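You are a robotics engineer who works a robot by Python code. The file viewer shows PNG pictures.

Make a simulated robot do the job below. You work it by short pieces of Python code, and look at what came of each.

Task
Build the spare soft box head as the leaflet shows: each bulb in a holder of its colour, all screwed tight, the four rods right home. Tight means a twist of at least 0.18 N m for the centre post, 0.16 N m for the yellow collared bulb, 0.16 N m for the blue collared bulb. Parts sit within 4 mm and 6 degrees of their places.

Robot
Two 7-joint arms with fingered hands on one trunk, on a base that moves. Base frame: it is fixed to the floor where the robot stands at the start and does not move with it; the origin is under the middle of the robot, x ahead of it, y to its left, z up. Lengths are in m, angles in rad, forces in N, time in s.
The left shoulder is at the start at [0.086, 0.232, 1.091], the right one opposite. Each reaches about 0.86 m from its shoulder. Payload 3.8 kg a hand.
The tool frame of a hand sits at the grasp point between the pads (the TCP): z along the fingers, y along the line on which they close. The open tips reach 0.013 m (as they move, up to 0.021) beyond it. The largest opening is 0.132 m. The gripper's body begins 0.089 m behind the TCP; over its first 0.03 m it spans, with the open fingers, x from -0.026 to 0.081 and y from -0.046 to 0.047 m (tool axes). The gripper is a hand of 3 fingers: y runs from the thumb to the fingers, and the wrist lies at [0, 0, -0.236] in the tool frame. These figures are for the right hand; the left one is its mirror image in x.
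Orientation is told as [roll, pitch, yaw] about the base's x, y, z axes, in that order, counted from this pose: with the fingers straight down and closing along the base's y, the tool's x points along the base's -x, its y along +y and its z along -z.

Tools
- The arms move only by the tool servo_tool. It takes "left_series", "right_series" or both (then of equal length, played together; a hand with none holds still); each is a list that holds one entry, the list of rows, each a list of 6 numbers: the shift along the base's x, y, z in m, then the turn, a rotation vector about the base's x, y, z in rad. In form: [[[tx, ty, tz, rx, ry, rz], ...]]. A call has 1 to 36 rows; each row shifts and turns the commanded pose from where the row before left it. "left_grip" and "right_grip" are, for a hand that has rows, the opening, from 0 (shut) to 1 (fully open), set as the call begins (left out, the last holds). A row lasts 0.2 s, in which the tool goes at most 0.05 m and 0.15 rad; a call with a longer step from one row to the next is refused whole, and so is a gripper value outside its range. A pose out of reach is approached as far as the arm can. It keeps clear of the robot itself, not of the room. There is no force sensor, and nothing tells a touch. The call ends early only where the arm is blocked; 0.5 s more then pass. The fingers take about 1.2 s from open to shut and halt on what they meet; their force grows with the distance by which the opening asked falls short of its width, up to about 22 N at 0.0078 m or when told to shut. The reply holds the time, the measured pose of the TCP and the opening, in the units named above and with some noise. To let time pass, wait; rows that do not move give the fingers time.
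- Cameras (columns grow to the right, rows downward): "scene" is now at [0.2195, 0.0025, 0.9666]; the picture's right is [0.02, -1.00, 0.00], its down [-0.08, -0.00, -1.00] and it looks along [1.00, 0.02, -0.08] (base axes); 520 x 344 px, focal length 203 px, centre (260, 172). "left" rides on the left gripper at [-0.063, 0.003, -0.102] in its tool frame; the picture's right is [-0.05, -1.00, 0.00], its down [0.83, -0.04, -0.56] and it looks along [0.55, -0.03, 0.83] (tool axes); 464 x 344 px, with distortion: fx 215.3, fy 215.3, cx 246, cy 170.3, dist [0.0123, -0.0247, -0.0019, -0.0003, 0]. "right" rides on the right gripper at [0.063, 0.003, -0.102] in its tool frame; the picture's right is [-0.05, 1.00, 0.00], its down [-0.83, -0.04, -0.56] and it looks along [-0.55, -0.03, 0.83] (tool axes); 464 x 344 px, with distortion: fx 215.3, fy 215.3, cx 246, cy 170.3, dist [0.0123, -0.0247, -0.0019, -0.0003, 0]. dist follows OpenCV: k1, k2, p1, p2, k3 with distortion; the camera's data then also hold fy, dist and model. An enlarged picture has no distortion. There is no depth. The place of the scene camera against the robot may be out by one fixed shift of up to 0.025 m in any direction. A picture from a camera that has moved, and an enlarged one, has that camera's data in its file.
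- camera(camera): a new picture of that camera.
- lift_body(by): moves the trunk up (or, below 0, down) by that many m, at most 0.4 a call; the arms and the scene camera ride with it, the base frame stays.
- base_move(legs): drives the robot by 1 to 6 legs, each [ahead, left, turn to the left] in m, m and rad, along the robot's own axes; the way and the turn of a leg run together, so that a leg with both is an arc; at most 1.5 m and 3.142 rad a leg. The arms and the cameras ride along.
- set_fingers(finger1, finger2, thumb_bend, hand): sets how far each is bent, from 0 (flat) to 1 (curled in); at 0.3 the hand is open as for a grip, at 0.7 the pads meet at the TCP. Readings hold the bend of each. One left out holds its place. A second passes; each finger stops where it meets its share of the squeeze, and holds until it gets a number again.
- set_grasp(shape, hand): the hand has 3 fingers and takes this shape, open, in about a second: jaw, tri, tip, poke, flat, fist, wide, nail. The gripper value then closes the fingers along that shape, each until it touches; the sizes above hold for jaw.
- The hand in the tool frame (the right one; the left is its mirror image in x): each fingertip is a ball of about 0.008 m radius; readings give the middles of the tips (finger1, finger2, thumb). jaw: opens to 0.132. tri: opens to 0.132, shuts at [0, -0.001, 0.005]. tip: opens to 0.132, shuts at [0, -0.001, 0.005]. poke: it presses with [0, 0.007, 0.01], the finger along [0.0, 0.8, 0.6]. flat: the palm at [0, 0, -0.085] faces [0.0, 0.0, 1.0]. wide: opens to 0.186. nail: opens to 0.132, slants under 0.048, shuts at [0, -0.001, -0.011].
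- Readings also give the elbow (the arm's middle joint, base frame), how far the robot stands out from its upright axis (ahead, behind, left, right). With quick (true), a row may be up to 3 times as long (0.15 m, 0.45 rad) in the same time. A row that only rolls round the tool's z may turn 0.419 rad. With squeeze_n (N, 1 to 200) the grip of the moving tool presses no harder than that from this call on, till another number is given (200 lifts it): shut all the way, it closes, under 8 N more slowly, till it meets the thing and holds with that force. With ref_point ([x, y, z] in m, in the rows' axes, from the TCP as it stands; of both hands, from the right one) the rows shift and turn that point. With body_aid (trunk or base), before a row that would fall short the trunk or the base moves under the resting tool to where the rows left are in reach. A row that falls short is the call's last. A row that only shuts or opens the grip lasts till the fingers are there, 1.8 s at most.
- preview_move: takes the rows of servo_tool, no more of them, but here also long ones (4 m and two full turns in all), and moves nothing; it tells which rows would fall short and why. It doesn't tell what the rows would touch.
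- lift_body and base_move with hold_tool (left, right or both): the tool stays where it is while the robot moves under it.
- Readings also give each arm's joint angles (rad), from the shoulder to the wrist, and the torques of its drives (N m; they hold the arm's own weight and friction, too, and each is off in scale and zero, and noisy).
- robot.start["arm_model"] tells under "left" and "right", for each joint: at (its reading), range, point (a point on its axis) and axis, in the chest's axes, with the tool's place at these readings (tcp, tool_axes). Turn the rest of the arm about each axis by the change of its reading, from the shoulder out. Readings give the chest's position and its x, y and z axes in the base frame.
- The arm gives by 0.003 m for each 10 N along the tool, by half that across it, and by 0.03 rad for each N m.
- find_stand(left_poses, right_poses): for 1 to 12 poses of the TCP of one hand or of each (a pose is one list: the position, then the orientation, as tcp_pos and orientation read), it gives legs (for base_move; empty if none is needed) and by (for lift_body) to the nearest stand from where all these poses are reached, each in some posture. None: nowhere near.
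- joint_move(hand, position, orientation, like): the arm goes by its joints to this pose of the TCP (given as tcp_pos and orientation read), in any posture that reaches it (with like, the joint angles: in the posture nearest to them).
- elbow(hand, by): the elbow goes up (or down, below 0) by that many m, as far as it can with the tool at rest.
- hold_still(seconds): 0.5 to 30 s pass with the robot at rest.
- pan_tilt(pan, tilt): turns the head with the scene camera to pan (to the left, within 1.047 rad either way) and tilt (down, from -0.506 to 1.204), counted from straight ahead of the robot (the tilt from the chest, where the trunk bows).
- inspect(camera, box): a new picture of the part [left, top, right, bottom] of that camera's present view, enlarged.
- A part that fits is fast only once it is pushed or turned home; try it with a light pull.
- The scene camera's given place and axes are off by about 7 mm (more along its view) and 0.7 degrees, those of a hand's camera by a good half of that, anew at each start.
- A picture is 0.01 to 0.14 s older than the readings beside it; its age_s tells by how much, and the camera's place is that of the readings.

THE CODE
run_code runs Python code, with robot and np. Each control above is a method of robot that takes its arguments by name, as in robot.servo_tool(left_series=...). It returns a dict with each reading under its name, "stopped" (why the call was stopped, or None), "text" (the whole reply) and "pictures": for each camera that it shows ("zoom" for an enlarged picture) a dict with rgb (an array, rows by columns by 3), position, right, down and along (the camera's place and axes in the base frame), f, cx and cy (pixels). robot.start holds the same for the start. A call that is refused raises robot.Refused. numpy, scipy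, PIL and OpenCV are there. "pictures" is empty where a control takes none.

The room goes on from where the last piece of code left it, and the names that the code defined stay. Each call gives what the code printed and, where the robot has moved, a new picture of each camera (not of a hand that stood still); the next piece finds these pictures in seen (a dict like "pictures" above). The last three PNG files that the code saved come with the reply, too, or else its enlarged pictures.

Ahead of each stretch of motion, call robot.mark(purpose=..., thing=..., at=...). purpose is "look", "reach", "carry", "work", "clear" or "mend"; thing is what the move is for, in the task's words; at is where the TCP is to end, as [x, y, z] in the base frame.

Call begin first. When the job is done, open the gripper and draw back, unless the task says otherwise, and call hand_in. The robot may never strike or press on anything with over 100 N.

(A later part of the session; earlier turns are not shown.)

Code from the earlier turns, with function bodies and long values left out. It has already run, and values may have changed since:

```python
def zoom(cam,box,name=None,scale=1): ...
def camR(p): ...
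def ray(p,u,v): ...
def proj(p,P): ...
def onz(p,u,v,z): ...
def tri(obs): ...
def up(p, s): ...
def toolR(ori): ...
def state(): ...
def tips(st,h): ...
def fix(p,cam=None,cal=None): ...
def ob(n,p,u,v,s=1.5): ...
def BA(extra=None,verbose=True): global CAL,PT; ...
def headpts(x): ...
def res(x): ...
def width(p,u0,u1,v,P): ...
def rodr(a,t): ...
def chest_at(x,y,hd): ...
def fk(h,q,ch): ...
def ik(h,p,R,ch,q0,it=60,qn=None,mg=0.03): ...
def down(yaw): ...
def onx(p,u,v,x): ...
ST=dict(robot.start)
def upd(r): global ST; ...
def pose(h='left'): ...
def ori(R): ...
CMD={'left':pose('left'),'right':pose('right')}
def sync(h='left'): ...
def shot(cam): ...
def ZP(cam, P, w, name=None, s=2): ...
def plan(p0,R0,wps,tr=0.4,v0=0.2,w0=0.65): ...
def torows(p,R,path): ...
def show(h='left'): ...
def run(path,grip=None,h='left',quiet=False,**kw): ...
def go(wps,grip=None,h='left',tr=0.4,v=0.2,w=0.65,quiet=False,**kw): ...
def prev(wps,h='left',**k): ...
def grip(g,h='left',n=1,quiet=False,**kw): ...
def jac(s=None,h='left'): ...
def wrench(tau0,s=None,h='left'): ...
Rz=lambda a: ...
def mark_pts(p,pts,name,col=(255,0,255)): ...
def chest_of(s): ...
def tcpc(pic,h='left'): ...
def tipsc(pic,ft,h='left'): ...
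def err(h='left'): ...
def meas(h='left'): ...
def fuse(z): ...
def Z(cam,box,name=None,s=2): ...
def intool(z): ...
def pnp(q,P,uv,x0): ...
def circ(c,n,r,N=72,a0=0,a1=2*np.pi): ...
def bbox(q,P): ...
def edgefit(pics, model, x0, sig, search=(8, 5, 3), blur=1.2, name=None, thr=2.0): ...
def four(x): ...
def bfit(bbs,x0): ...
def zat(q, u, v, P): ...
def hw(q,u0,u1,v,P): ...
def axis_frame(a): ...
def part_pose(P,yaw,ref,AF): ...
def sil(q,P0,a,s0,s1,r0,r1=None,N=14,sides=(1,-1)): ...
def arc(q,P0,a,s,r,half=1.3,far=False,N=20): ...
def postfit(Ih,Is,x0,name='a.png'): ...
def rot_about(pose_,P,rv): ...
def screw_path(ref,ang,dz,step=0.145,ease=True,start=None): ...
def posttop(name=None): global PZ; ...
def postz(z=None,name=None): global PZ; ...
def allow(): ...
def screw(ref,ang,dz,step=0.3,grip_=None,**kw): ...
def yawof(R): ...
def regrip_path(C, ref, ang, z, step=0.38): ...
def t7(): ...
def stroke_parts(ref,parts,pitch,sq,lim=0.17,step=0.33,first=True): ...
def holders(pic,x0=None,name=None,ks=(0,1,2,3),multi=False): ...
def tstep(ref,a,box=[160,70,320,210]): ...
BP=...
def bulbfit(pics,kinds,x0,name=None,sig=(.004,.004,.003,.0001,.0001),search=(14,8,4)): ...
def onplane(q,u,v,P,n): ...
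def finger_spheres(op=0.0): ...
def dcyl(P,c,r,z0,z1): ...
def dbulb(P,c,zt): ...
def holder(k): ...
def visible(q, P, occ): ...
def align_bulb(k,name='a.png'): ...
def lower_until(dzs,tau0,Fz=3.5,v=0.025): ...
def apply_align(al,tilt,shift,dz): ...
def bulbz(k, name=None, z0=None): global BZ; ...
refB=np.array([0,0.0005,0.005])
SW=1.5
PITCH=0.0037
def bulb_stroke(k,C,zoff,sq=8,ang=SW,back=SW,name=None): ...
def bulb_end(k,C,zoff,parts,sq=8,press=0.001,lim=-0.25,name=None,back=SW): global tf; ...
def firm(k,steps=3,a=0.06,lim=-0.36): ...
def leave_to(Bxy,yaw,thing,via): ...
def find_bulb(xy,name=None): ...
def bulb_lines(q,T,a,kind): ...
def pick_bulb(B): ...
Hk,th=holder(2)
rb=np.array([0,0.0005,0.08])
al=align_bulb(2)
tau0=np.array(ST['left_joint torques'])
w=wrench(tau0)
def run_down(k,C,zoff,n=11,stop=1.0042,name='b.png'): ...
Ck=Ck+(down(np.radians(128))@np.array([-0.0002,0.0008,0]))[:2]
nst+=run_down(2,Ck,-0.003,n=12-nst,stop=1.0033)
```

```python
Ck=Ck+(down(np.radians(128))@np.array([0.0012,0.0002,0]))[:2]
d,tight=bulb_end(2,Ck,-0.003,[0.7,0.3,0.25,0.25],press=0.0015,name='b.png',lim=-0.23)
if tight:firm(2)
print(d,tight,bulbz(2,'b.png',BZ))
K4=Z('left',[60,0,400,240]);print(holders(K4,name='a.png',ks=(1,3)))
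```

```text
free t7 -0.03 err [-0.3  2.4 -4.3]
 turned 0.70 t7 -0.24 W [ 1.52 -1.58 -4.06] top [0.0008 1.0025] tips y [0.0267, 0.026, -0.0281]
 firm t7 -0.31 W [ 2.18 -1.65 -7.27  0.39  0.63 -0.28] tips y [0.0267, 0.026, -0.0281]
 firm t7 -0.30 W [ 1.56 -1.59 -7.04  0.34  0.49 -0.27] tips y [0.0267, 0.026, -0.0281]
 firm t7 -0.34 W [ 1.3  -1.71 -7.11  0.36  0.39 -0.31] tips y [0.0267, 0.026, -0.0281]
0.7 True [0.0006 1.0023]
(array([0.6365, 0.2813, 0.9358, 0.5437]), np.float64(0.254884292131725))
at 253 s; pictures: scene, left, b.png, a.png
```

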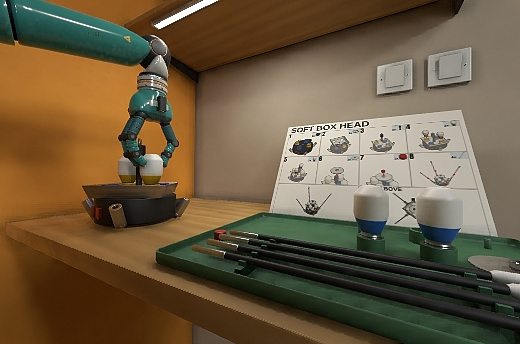

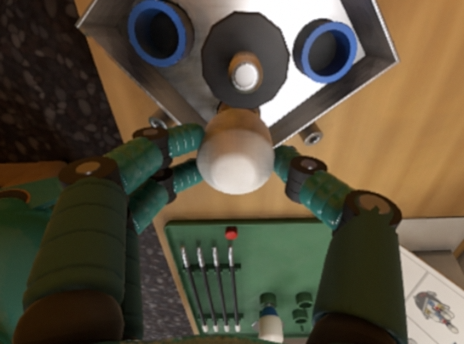

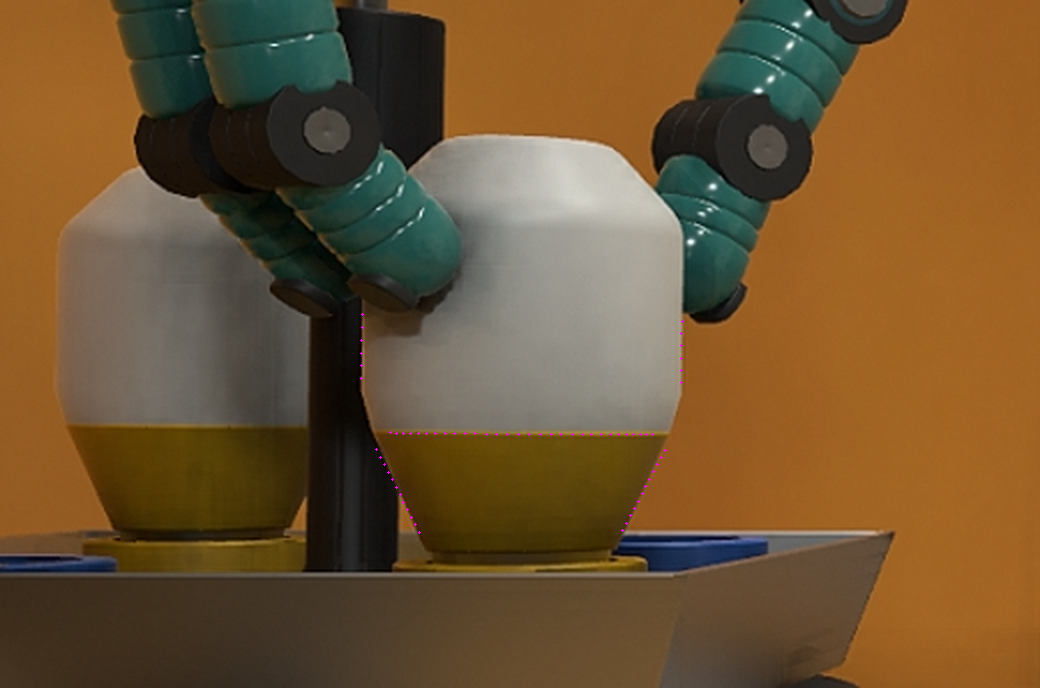

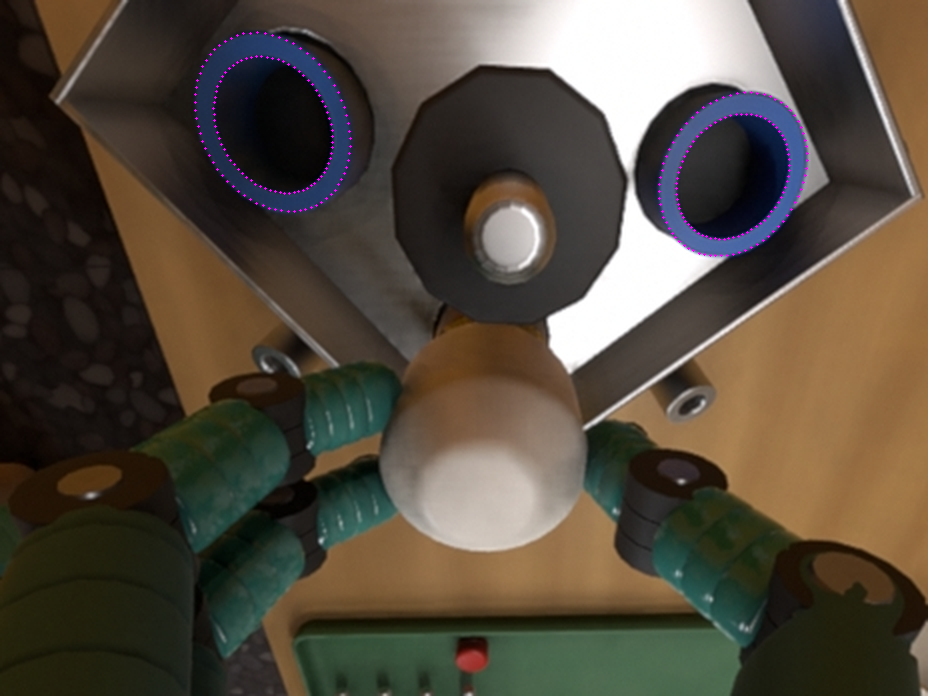

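```python
run(screw_path(refB,-0.09,0,0.145),quiet=True);print('t7',t7(),wrench(tf))
K5=Z('left',[60,0,400,240]);xh,m=holders(K5,ks=(1,3));print(xh,m)
```

```text
t7 -0.45 [-1.6  -2.58 -6.77  0.56  0.28 -0.42]
[0.6364 0.2808 0.9363 0.5443] 0.26585744161456226
at 253 s; pictures: scene, left, 536_zoom.png
```

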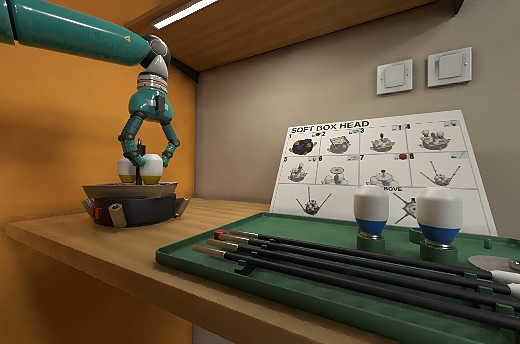

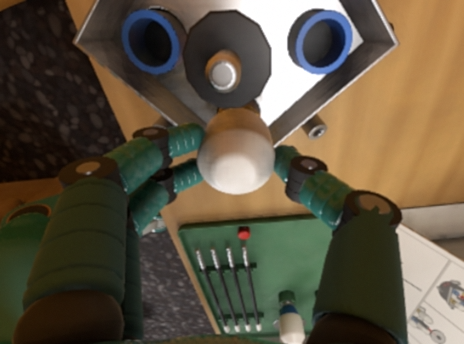

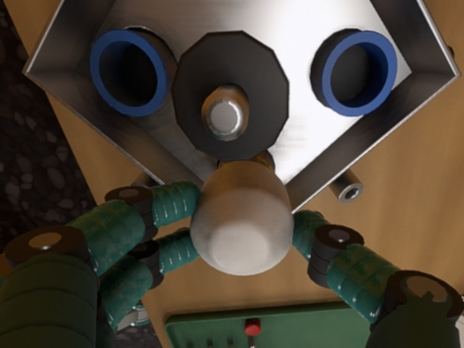

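```python
HC=np.array([0.6366,0.2811]);yH=0.5437
BP['bL']=np.array([0.616,-0.1995]);BP['bR']=np.array([0.6065,-0.2765])
p,R=leave_to(None,0,'yellow collared bulb',None)
robot.mark(purpose='reach',thing='blue collared bulb',at=[0.616,-0.2,0.934])
go([(np.r_[p[:2],1.035],R,0.15),(np.r_[p[:2]+[-0.008,-0.05],1.05],R),(np.r_[BP['bL']+[0,0.03],1.005],down(np.radians(20))),(np.r_[BP['bL'],0.976],None,0.1)],v=0.24)
B=find_bulb(BP['bL'],'a.png')
```

```text
t=257.7 tcp [ 0.6155 -0.1979  0.9705] ori [ 0.001 -0.001  0.352] err mm [-0.5  1.6 -5.5] rot [ 0.001 -0.001  0.003] w 0.0558 stopped None
   q [2.056, 1.246, -1.223, 1.813, -1.311, 1.703, 0.29] tau [16.36, 4.28, 8.41, -2.12, -0.1, -0.15, -0.12] elbow [0.5671, 0.0929, 1.1624]
bulb [ 0.6169 -0.2     0.9459] 0.239843319046349 in tool [-0.0005 -0.0034  0.0247]
at 258 s; pictures: scene, left, a.png
```

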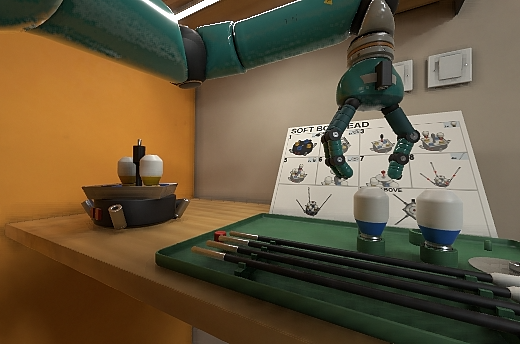

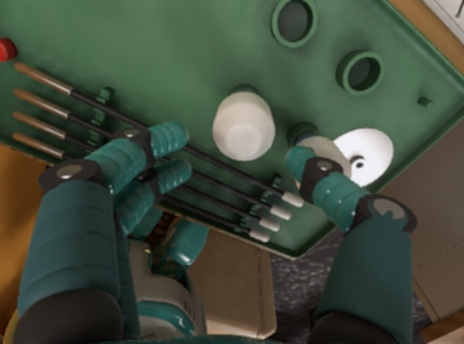

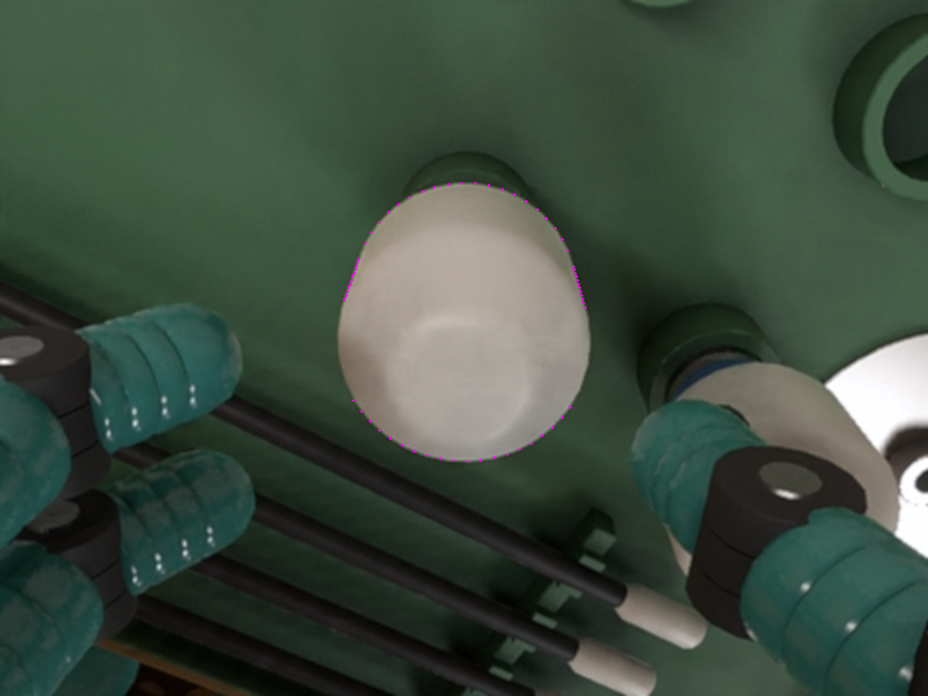

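```python
def rebase(f=1.0):
    e,er=err();p,R=CMD['left'];CMD['left']=(p+f*e,R);return (e*1e3).round(1)
rebase(0.75)
p,R=pick_bulb(B)
Hk,th=holder(3);y0=th+np.radians(90+304-720);print(Hk,np.degrees(y0))
pg,Rg=part_pose(Hk+[0,0,0.005],y0,rb,np.eye(3))
robot.mark(purpose='carry',thing='blue collared bulb',at=[float(Hk[0]),float(Hk[1]),1.001])
go([(p+[0,0,0.03],R,0.08),(p+[0,0.003,0.06],R,0.15),((0.66,-0.06,1.04),R),((0.715,0.20,1.045),Rg),(np.r_[pg[:2]+[0.008,-0.008],1.042],Rg,0.15),(np.r_[pg[:2],1.036],Rg,0.08),(pg,Rg,0.08)],grip=0.0,squeeze_n=12,v=0.22)
al=align_bulb(3)
```

```text
bulb in tool [ 0.0003 -0.0007 -0.012 ]
[[-0.0118, 0.0278, 0.0048], [0.011, 0.0284, 0.0043], [0.0, -0.0291, 0.0038]] 0.0399
[0.69   0.2679 0.937 ] 20.15171532126285
t=264.1 tcp [0.6898 0.2677 1.0234] ori [ 0.001 -0.001  0.352] err mm [-0.4  0.2  1.4] rot [ 0.001 -0.001  0.   ] w 0.0379 stopped None
   q [1.918, 2.077, -1.295, 1.319, -1.333, 1.824, -1.038] tau [4.14, 3.96, 7.97, -1.28, -0.03, -0.2, -0.04] elbow [0.4031, 0.2918, 1.1757]
hand: bulb [ 0.6891  0.2693  1.0358 -0.0135  0.0089] base [0.6902 0.2685 0.9508] 0.43632765877786195
hand: holder [0.6905 0.2679] model [0.69   0.2679 0.937 ] 0.2546061481224122
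hand offset mm [ 0.2 -0.6]
scene: shift [-0.0001 -0.0018  0.0006] base lateral to model holder mm 0.4 lat [ 0.7228 -0.691   0.    ] tilt -0.015
at 264 s; pictures: scene, left, a.png
```

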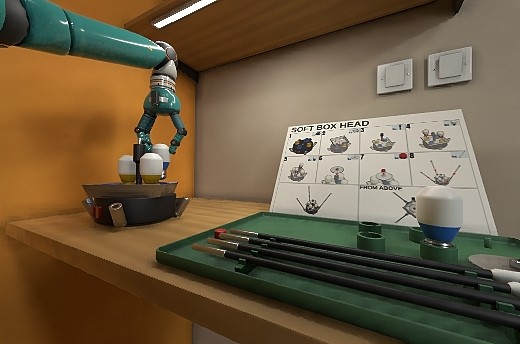

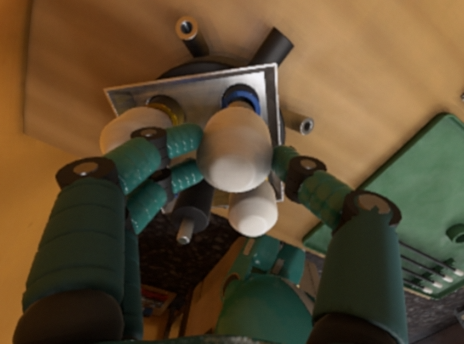

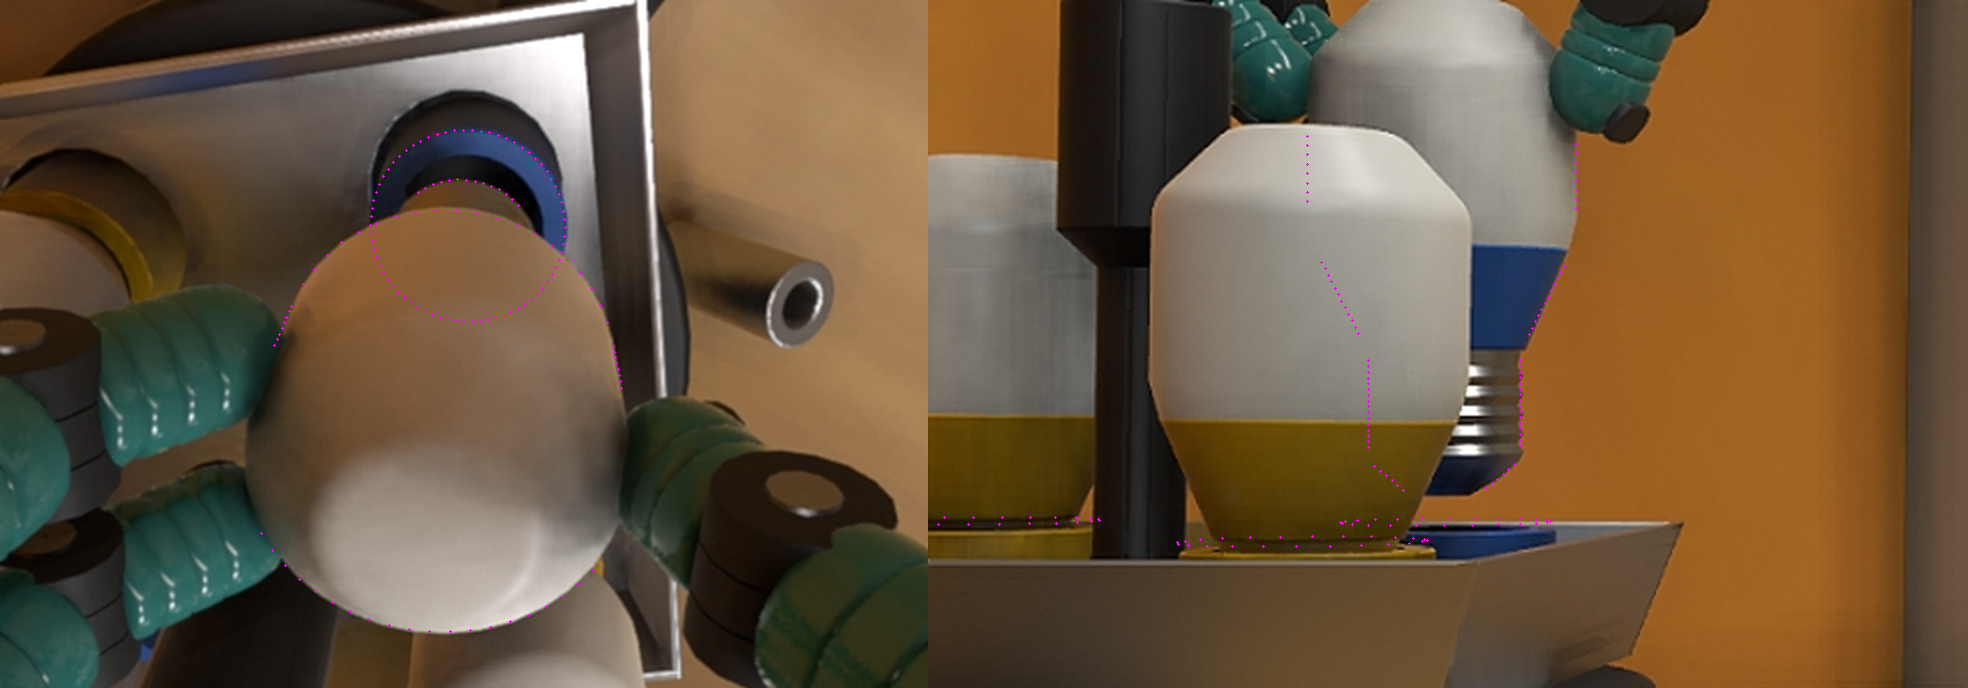

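```python
def bulbz(k,name=None,z0=None):
    global BZ
    Hk,_=holder(k);z=ZP('scene',np.r_[Hk[:2],0.97],75);q=fix(z);v=(Hk-q['position'])*[1,1,0];v/=np.linalg.norm(v);lat=np.array([v[1],-v[0],0]);a=np.array([0,0,-1.])
    def mod(x,_):
        T=np.r_[Hk[:2],x[1]]+lat*x[0];L=sil(q,T,a,0.049,0.062,0.0203,0.0143,N=12)+sil(q,T,a,0.028,0.038,0.0225,N=6)+[arc(q,T,a,0.0463,0.0214,1.15,N=30)]
        if k==3:L=[l for l in L[:4] if (l[0]-T)@lat>0]+[L[4][:11] if (L[4][0]-T)@lat>0 else L[4][-11:]]
        return L
    x,m=edgefit([q],mod,[0,z0 or meas()[0][2]+0.0115],(.002,.004),search=(14,6,3),name=name);BZ=x[1];return x.round(4)
def seat_and_start(k,al,tilt,shift,thing):
    global tau0
    print(bulbz(k));tau0=np.array(ST['left_joint torques'])
    apply_align(al,tilt,shift,BZ-1.016);w=wrench(tau0);print(w,meas()[0],bulbz(k,'b.png'))
    if w[2]>-3:
        lower_until([BZ-1.0129+0.0015,0.0015],tau0);print(bulbz(k,'b.png'))
        if abs(BZ-1.0129)<0.0012:
            Hk,_=holder(k);robot.mark(purpose='work',thing=thing,at=[float(Hk[0]),float(Hk[1]),0.991])
            screw(refB,-1.5,-0.0006,0.3);print(wrench(tau0),bulbz(k,'b.png'))
seat_and_start(3,al,[-0.012,0.009],[0.0003,-0.0007],'blue collared bulb')
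K4=Z('left',[60,20,420,280],'a.png')
```

```text
[-0.0011  1.0342]
[-1.43  0.86  1.49 -0.17 -0.23  0.  ] [0.6912 0.2668 1.0023] [0.0003 1.0148]
dz 0.0033874238536776833 z [0.6915 0.2673 1.0015] W [-2.58  0.88 -3.41 -0.26 -0.26 -0.04]
dz 0.0015 z [0.6915 0.2672 1.001 ] W [-2.84  0.6  -8.9  -0.24 -0.26 -0.05]
[0.0005 1.0132]
t=267.9 tcp [0.6887 0.2668 1.0001] ori [ 0.01   0.006 -1.145] err mm [-1.9  0.4  1.8] rot [-0.003  0.001  0.003] w 0.0389 stopped None
   q [1.929, 2.096, -1.379, 1.377, -1.321, 1.744, -2.519] tau [2.84, 3.24, 6.94, -1.53, -0.07, -0.69, -0.16] elbow [0.3967, 0.2928, 1.1766]
[ 2.22  0.97 -4.67 -0.24  0.03 -0.12] [0.0008 1.0124]
at 268 s; pictures: scene, left, b.png, a.png
```

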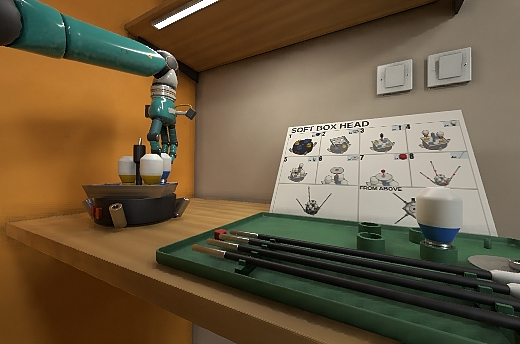

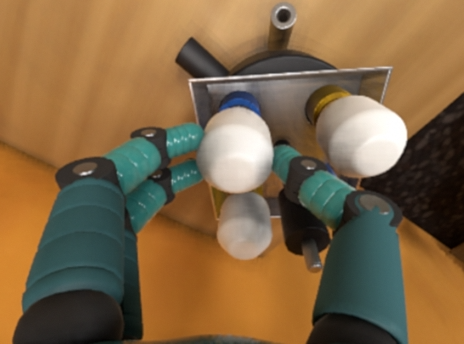

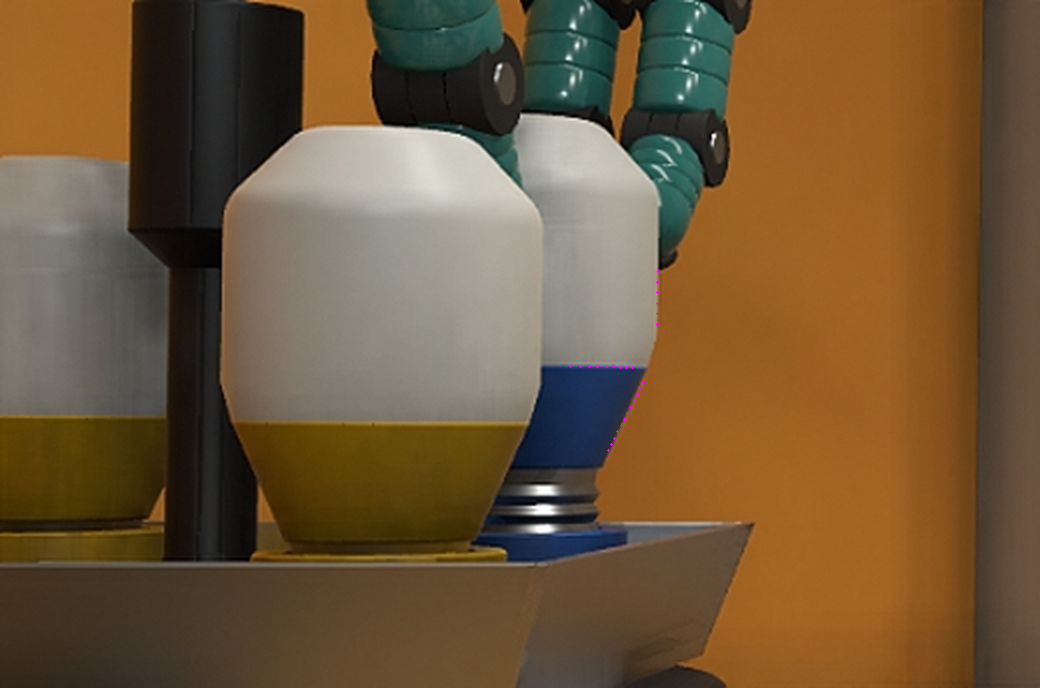

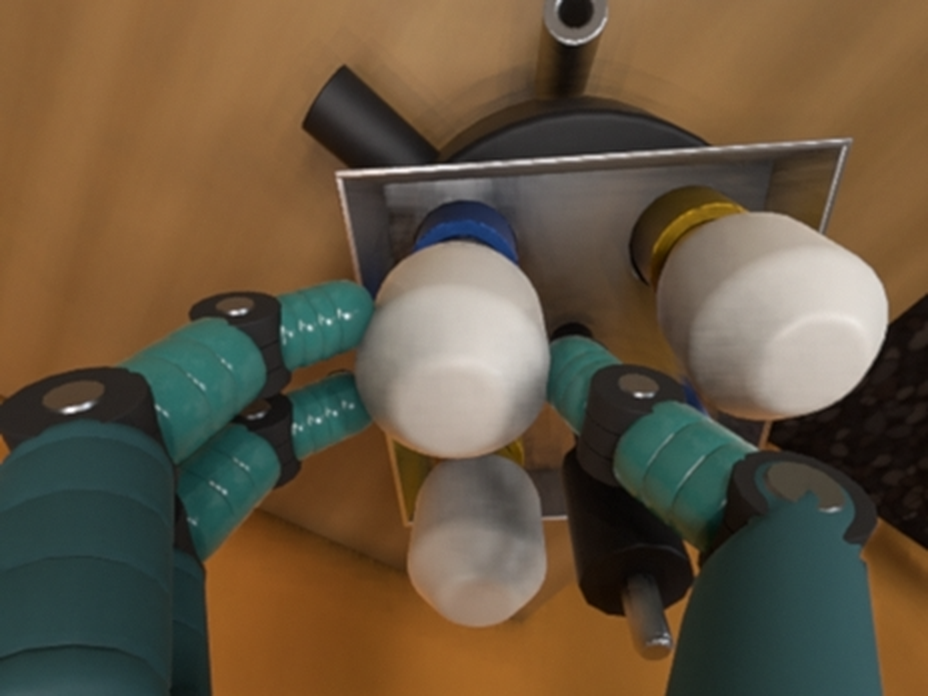

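```python
def bulb_stroke(k,sq=8,name=None):
    global Ck,zoff
    run(regrip_path(Ck,refB,SW,BZ-0.0112-zoff,step=0.38),grip=0.27,quiet=True);tf=np.array(ST['left_joint torques']);e,_=err();R=CMD['left'][1]
    zf=Z('left',[160,65,320,205]);q=intool(zf);zt=meas()[0][2]-BZ
    xt,m=edgefit([q],lambda x,_:bulb_lines(q,np.r_[x,-0.0115],[0,0,1],'top')[:-1],[0,0.0005],(.003,.003),search=(14,6,3))
    z0=BZ
    ok=run([CMD['left']]+screw_path(refB,-SW,-PITCH*SW/2/np.pi,0.33),grip=0.0,squeeze_n=sq,quiet=True)
    bz=bulbz(k,name,z0-0.0008)
    d=np.clip(xt-[0,0.0006],-0.002,0.002);Ck=Ck+0.5*(R@np.r_[d,0])[:2];zoff+=0.35*(e[2]-zoff)
    print('err',(e*1e3).round(1),'in tool',(xt*1e3).round(1),'t7 %.2f>%.2f'%(tf[6],t7()),'W',wrench(tf)[:3],'top',bz,'sank %.1f'%((z0-BZ)*1e3),ok)
    return t7(),ok
def run_down(k,n,stop=1.0033,name='b.png'):
    cnt=0
    for i in range(n):
        if BZ<stop:break
        z0=BZ;t,ok=bulb_stroke(k,name=name);cnt+=1
        if t<-0.24 or z0-BZ<0.0003 or not ok:print('check!');break
    return cnt
Ck=np.array([0.6904,0.2672]);zoff=0.0
nst=1+run_down(3,5);print(nst)
```

```text
err [-0.2  1.5 -0.4] in tool [-0.3  0. ] t7 -0.06>-0.06 W [ 1.11 -0.05  0.42] top [0.0007 1.0116] sank 0.8 True
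err [-0.7  1.9 -1.3] in tool [0.1 0.2] t7 -0.06>-0.15 W [-1.35  2.66  1.1 ] top [0.0006 1.0107] sank 0.9 True
err [-0.8  1.8 -0.8] in tool [0.  0.3] t7 -0.07>-0.16 W [3.59 1.44 1.35] top [0.0007 1.01  ] sank 0.7 True
err [ 0.3  1.7 -0.1] in tool [ 0.4 -0.1] t7 -0.06>-0.14 W [-1.23  1.25 -1.21] top [0.0006 1.0089] sank 1.0 True
err [-0.4  1.5 -0.3] in tool [0.1 0.5] t7 -0.03>-0.13 W [2.17 2.31 1.42] top [0.0006 1.0081] sank 0.8 True
6
at 293 s; pictures: scene, left, b.png
```

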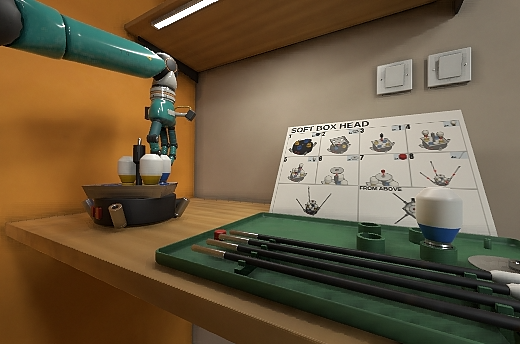

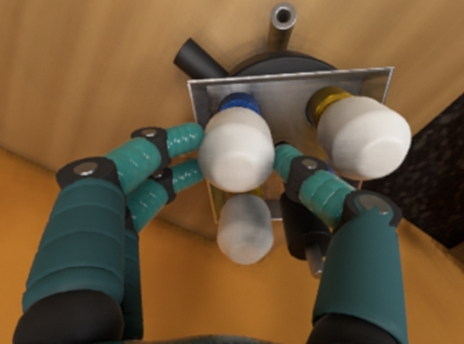

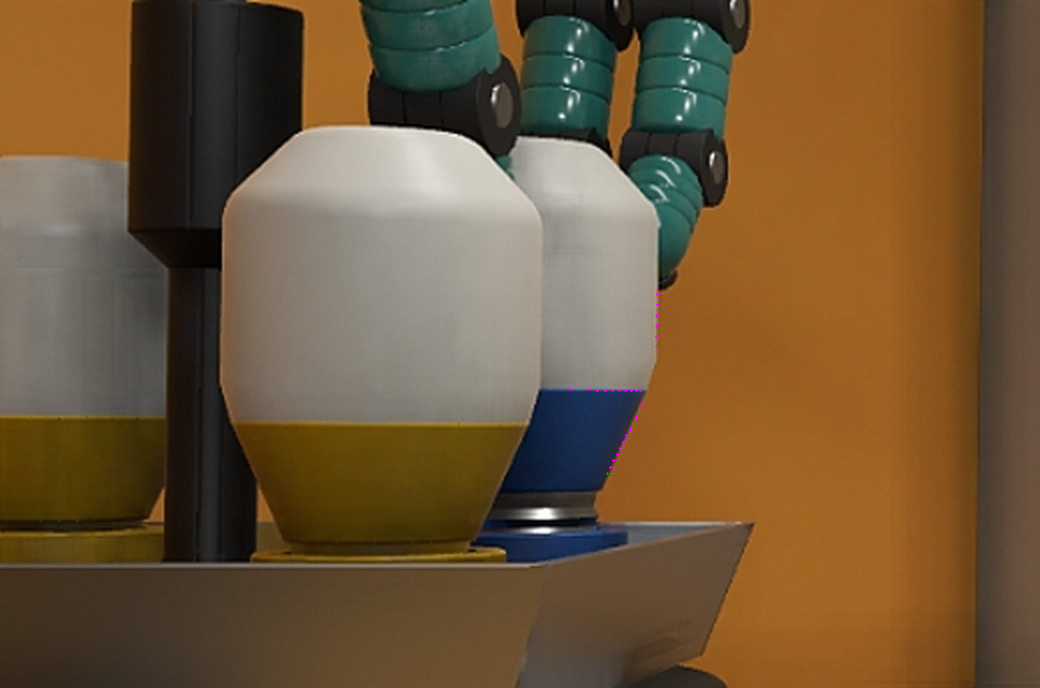

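```python
nst+=run_down(3,12-nst);print(nst,BZ)
if nst==12 or BZ<1.0033:
    d,tight=bulb_end(3,Ck,zoff-0.0003,[0.8,0.25,0.22,0.22],press=0.0015,name='b.png',lim=-0.25)
    if tight and t7()>-0.36:firm(3,steps=min(3,int((1.5-d)/0.09)),a=0.09)
    print(d,tight,bulbz(3,'b.png',BZ))
K4=Z('left',[60,20,420,280],'a.png')
```

```text
err [ 0.2  1.9 -1.8] in tool [0.5 0.7] t7 -0.14>-0.15 W [2.41 2.56 1.57] top [0.0006 1.0073] sank 0.8 True
err [ 0.9  1.7 -1.2] in tool [0.1 1.1] t7 -0.13>-0.15 W [4.03 1.52 2.56] top [0.0007 1.0065] sank 0.8 True
err [ 0.9  1.2 -0.8] in tool [0.5 0.8] t7 -0.04>-0.18 W [4.   1.75 1.48] top [0.0007 1.0056] sank 0.8 True
err [ 1.2  1.1 -1.4] in tool [0.2 0.7] t7 -0.04>-0.12 W [1.6  0.17 0.89] top [0.0007 1.0047] sank 1.0 True
err [ 1.1  1.7 -0.6] in tool [-0.1  0.3] t7 -0.05>-0.16 W [ 5.4  -1.36  2.55] top [0.0007 1.004 ] sank 0.7 True
err [ 1.8  1.  -2.1] in tool [1.  1.5] t7 -0.05>-0.17 W [2.57 3.38 0.5 ] top [0.0005 1.0028] sank 1.1 True
12 1.0028405773446127
free t7 -0.05 err [ 1.1  1.1 -2.3]
 turned 0.80 t7 -0.26 W [-0.36  0.86 -4.76] top [0.0006 1.0026] tips y [0.027, 0.0269, -0.0283]
 firm t7 -0.36 W [-1.42  1.39 -5.85  0.31  0.14 -0.31] tips y [0.0266, 0.0258, -0.0271]
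 firm t7 -0.42 W [-1.08  1.6  -7.7   0.08 -0.14 -0.37] tips y [0.0266, 0.0258, -0.0271]
0.8 True [0.0007 1.0026]
at 328 s; pictures: scene, left, b.png, a.png
```

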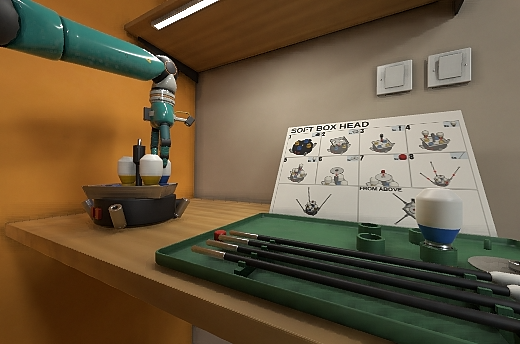

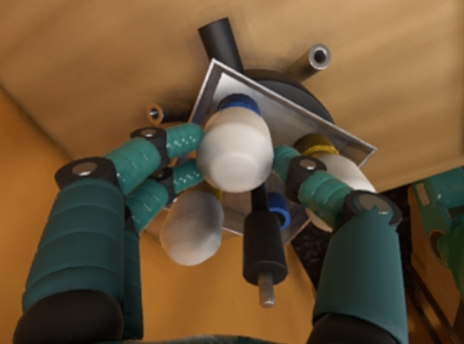

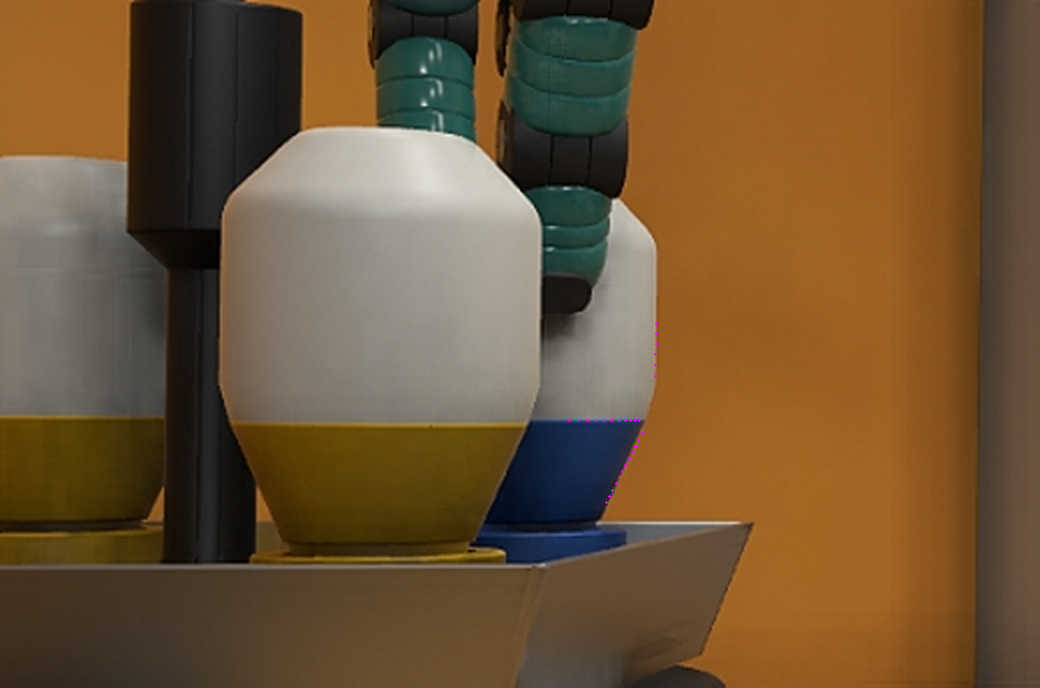

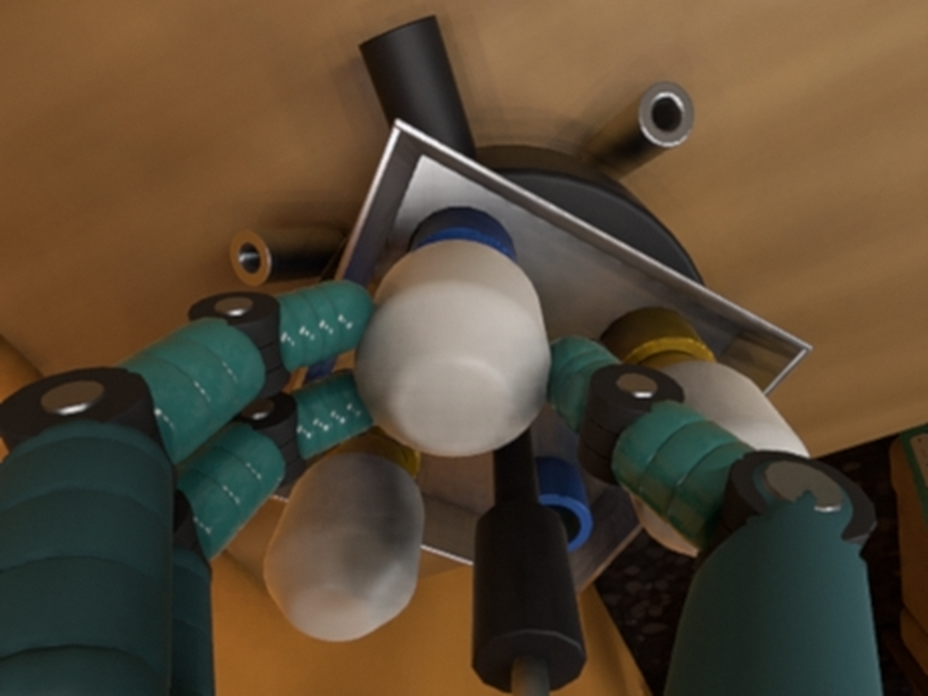

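```python
SK1=Z('left',[270,25,350,95]);SK2=Z('left',[135,85,205,140])
p,R=leave_to(None,0,'blue collared bulb',None)
robot.mark(purpose='reach',thing='blue collared bulb',at=[0.6065,-0.2765,0.934])
go([(np.r_[p[:2],1.04],R,0.15),(np.r_[p[:2]+[0.012,-0.05],1.058],R),((0.66,0.0,1.04),down(0)),(np.r_[BP['bR']+[0,0.03],1.0],down(np.radians(38))),(np.r_[BP['bR'],0.973],None,0.1)],v=0.24)
B=find_bulb(BP['bR'],'a.png')
Hk,th=holder(1);y0=th+np.radians(90+142-360);print(Hk,np.degrees(y0))
pg,Rg=part_pose(Hk+[0,0,0.005],y0,rb,np.eye(3))
prev([((0.58,-0.1,1.04),Rg),((0.555,0.2,1.06),Rg),((0.56,0.285,1.06),Rg),(pg,Rg),(pg-[0,0,0.033],down(y0-1.5))])
```

```text
t=332.9 tcp [ 0.6093 -0.2745  0.9728] ori [-0.002  0.     0.671] err mm [ 2.8  2.  -0.2] rot [-0.002 -0.001  0.008] w 0.0557 stopped None
   q [2.183, 1.035, -1.33, 1.641, -1.297, 1.667, 0.654] tau [18.61, 4.16, 8.79, -1.61, -0.12, -0.14, -0.04] elbow [0.5711, 0.021, 1.1717]
bulb [ 0.607  -0.2747  0.9463] 0.24363991464716095 in tool [0.0015 0.0007 0.0263]
[0.5832 0.2943 0.937 ] 38.15171532126285
every row is in reach
left fingertips at the last pose, as now bent (base frame): [[0.619, 0.31, 0.983], [0.603, 0.328, 0.983], [0.557, 0.27, 0.983]]
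at 333 s; pictures: scene, left, a.png
```

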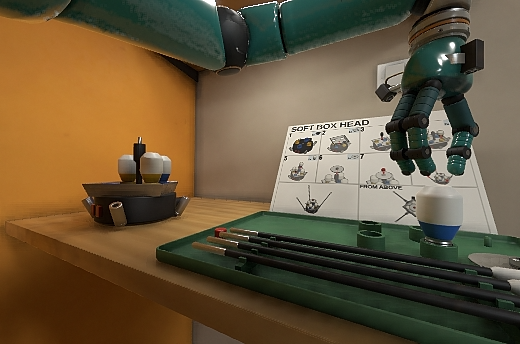

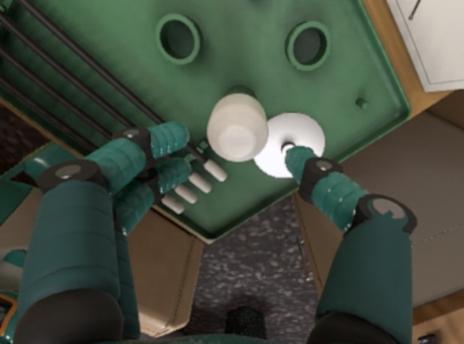

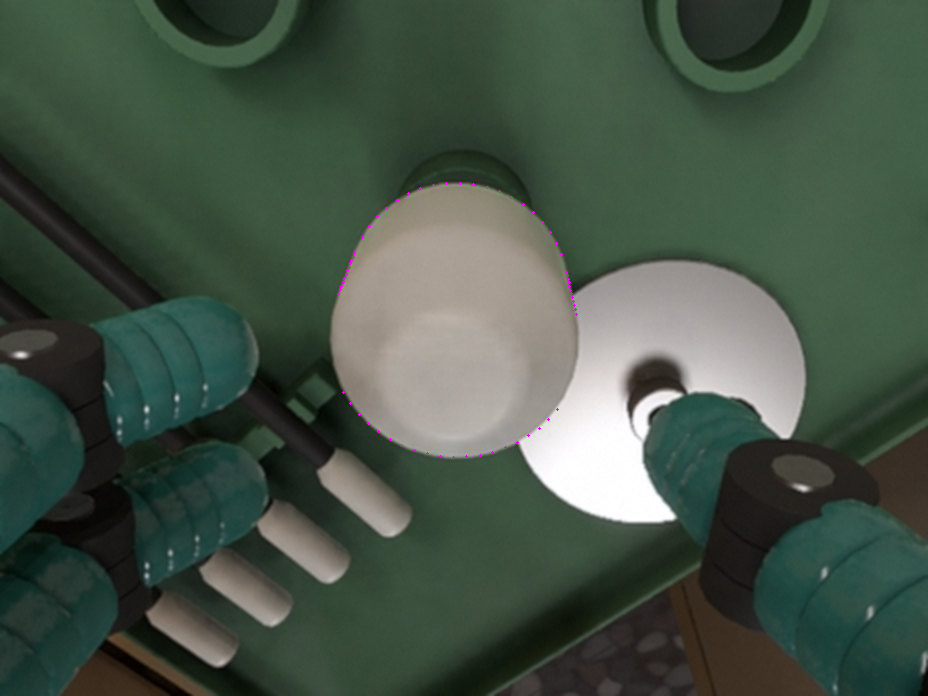

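```python
rebase(0.6)
p,R=pick_bulb(B)
robot.mark(purpose='carry',thing='blue collared bulb',at=[float(Hk[0]),float(Hk[1]),1.001])
go([(p+[0,0,0.03],R,0.08),(p+[0,0.003,0.06],R,0.15),((0.585,-0.1,1.04),Rg),((0.552,0.21,1.045),Rg),((0.565,0.285,1.043),Rg,0.15),(np.r_[pg[:2],1.036],Rg,0.08),(pg,Rg,0.08)],grip=0.0,squeeze_n=12,v=0.22)
al=align_bulb(1)
```

```text
bulb in tool [-0.0009  0.0005 -0.0132]
[[-0.0115, 0.0282, 0.0048], [0.0117, 0.0286, 0.0051], [-0.0004, -0.0263, 0.0037]] 0.0389
t=340.5 tcp [0.5846 0.2951 1.0212] ori [ 0.    -0.003  0.673] err mm [ 1.1  1.2 -0.8] rot [ 0.002 -0.002  0.007] w 0.0381 stopped None
   q [1.916, 2.423, -1.33, 1.67, -1.241, 1.791, -0.712] tau [-0.91, 1.77, 8.72, -2.33, -0.07, -0.08, -0.07] elbow [0.2937, 0.3222, 1.1811]
hand: bulb [ 0.5833  0.2964  1.0345 -0.0127  0.0112] base [0.5844 0.2955 0.9495] 0.40539807188111443
hand: holder [0.5834 0.2952] model [0.5832 0.2943 0.937 ] 0.26675860186315
hand offset mm [-1.  -0.3]
scene: shift [ 0.0005 -0.0011 -0.0039] base lateral to model holder mm -1.2 lat [ 0.834  -0.5518  0.    ] tilt -0.021
at 340 s; pictures: scene, left, a.png
```

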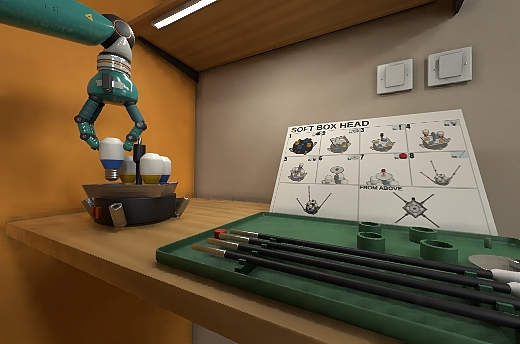

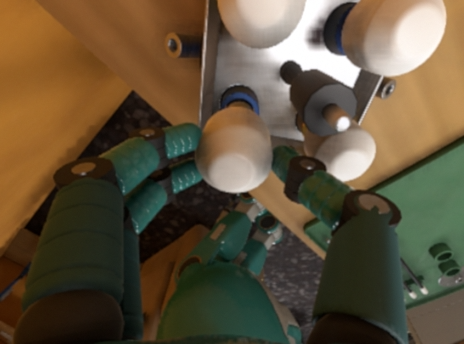

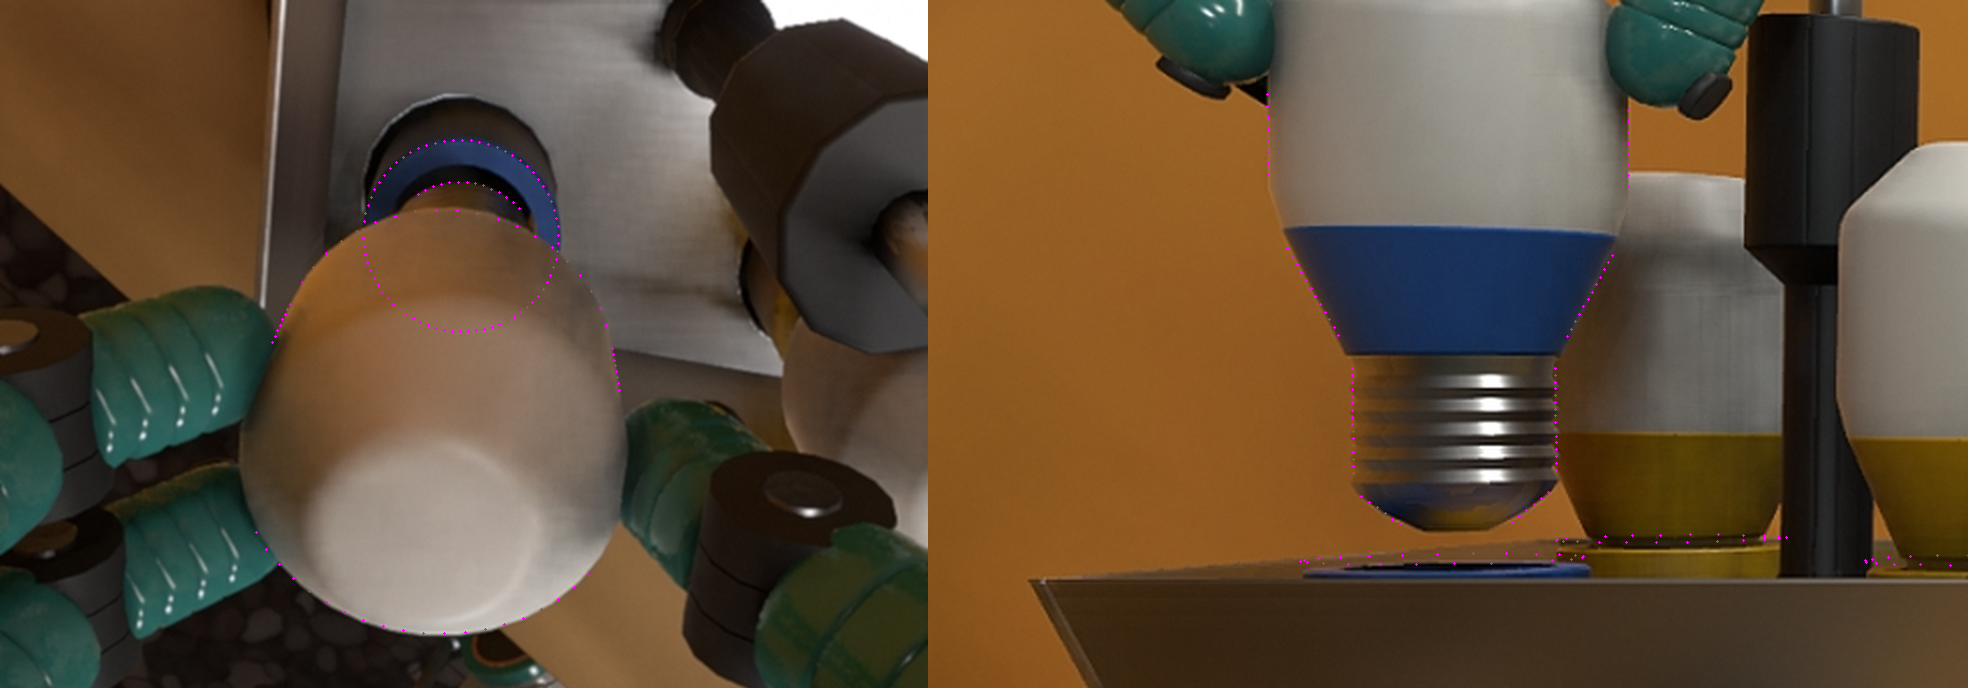

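```python
seat_and_start(1,al,[-0.014,0.012],[-0.001,-0.0002],'blue collared bulb')
K4=Z('left',[60,20,420,280],'a.png')
```

```text
[0.0004 1.0334]
[-0.96  0.15 -0.84 -0.01 -0.23 -0.04] [0.5844 0.2924 1.0031] [-0.0001  1.0158]
dz 0.004433674010096254 z [0.5846 0.2929 1.0002] W [-1.9  -0.35 -6.54 -0.04  0.11 -0.06]
[0.0003 1.0135]
t=343.7 tcp [0.5821 0.2925 0.9987] ori [ 0.022  0.    -0.828] err mm [-0.6 -0.3 -0.8] rot [-0.    -0.005  0.006] w 0.0382 stopped None
   q [2.063, 2.442, -1.449, 1.742, -1.319, 1.784, -2.171] tau [-1.25, -1.03, 6.52, -0.8, 0.14, -0.31, -0.12] elbow [0.2923, 0.3285, 1.1626]
[ 2.27 -3.21 -7.83  0.51  0.31 -0.04] [0.0004 1.0125]
at 344 s; pictures: scene, left, b.png, a.png
```

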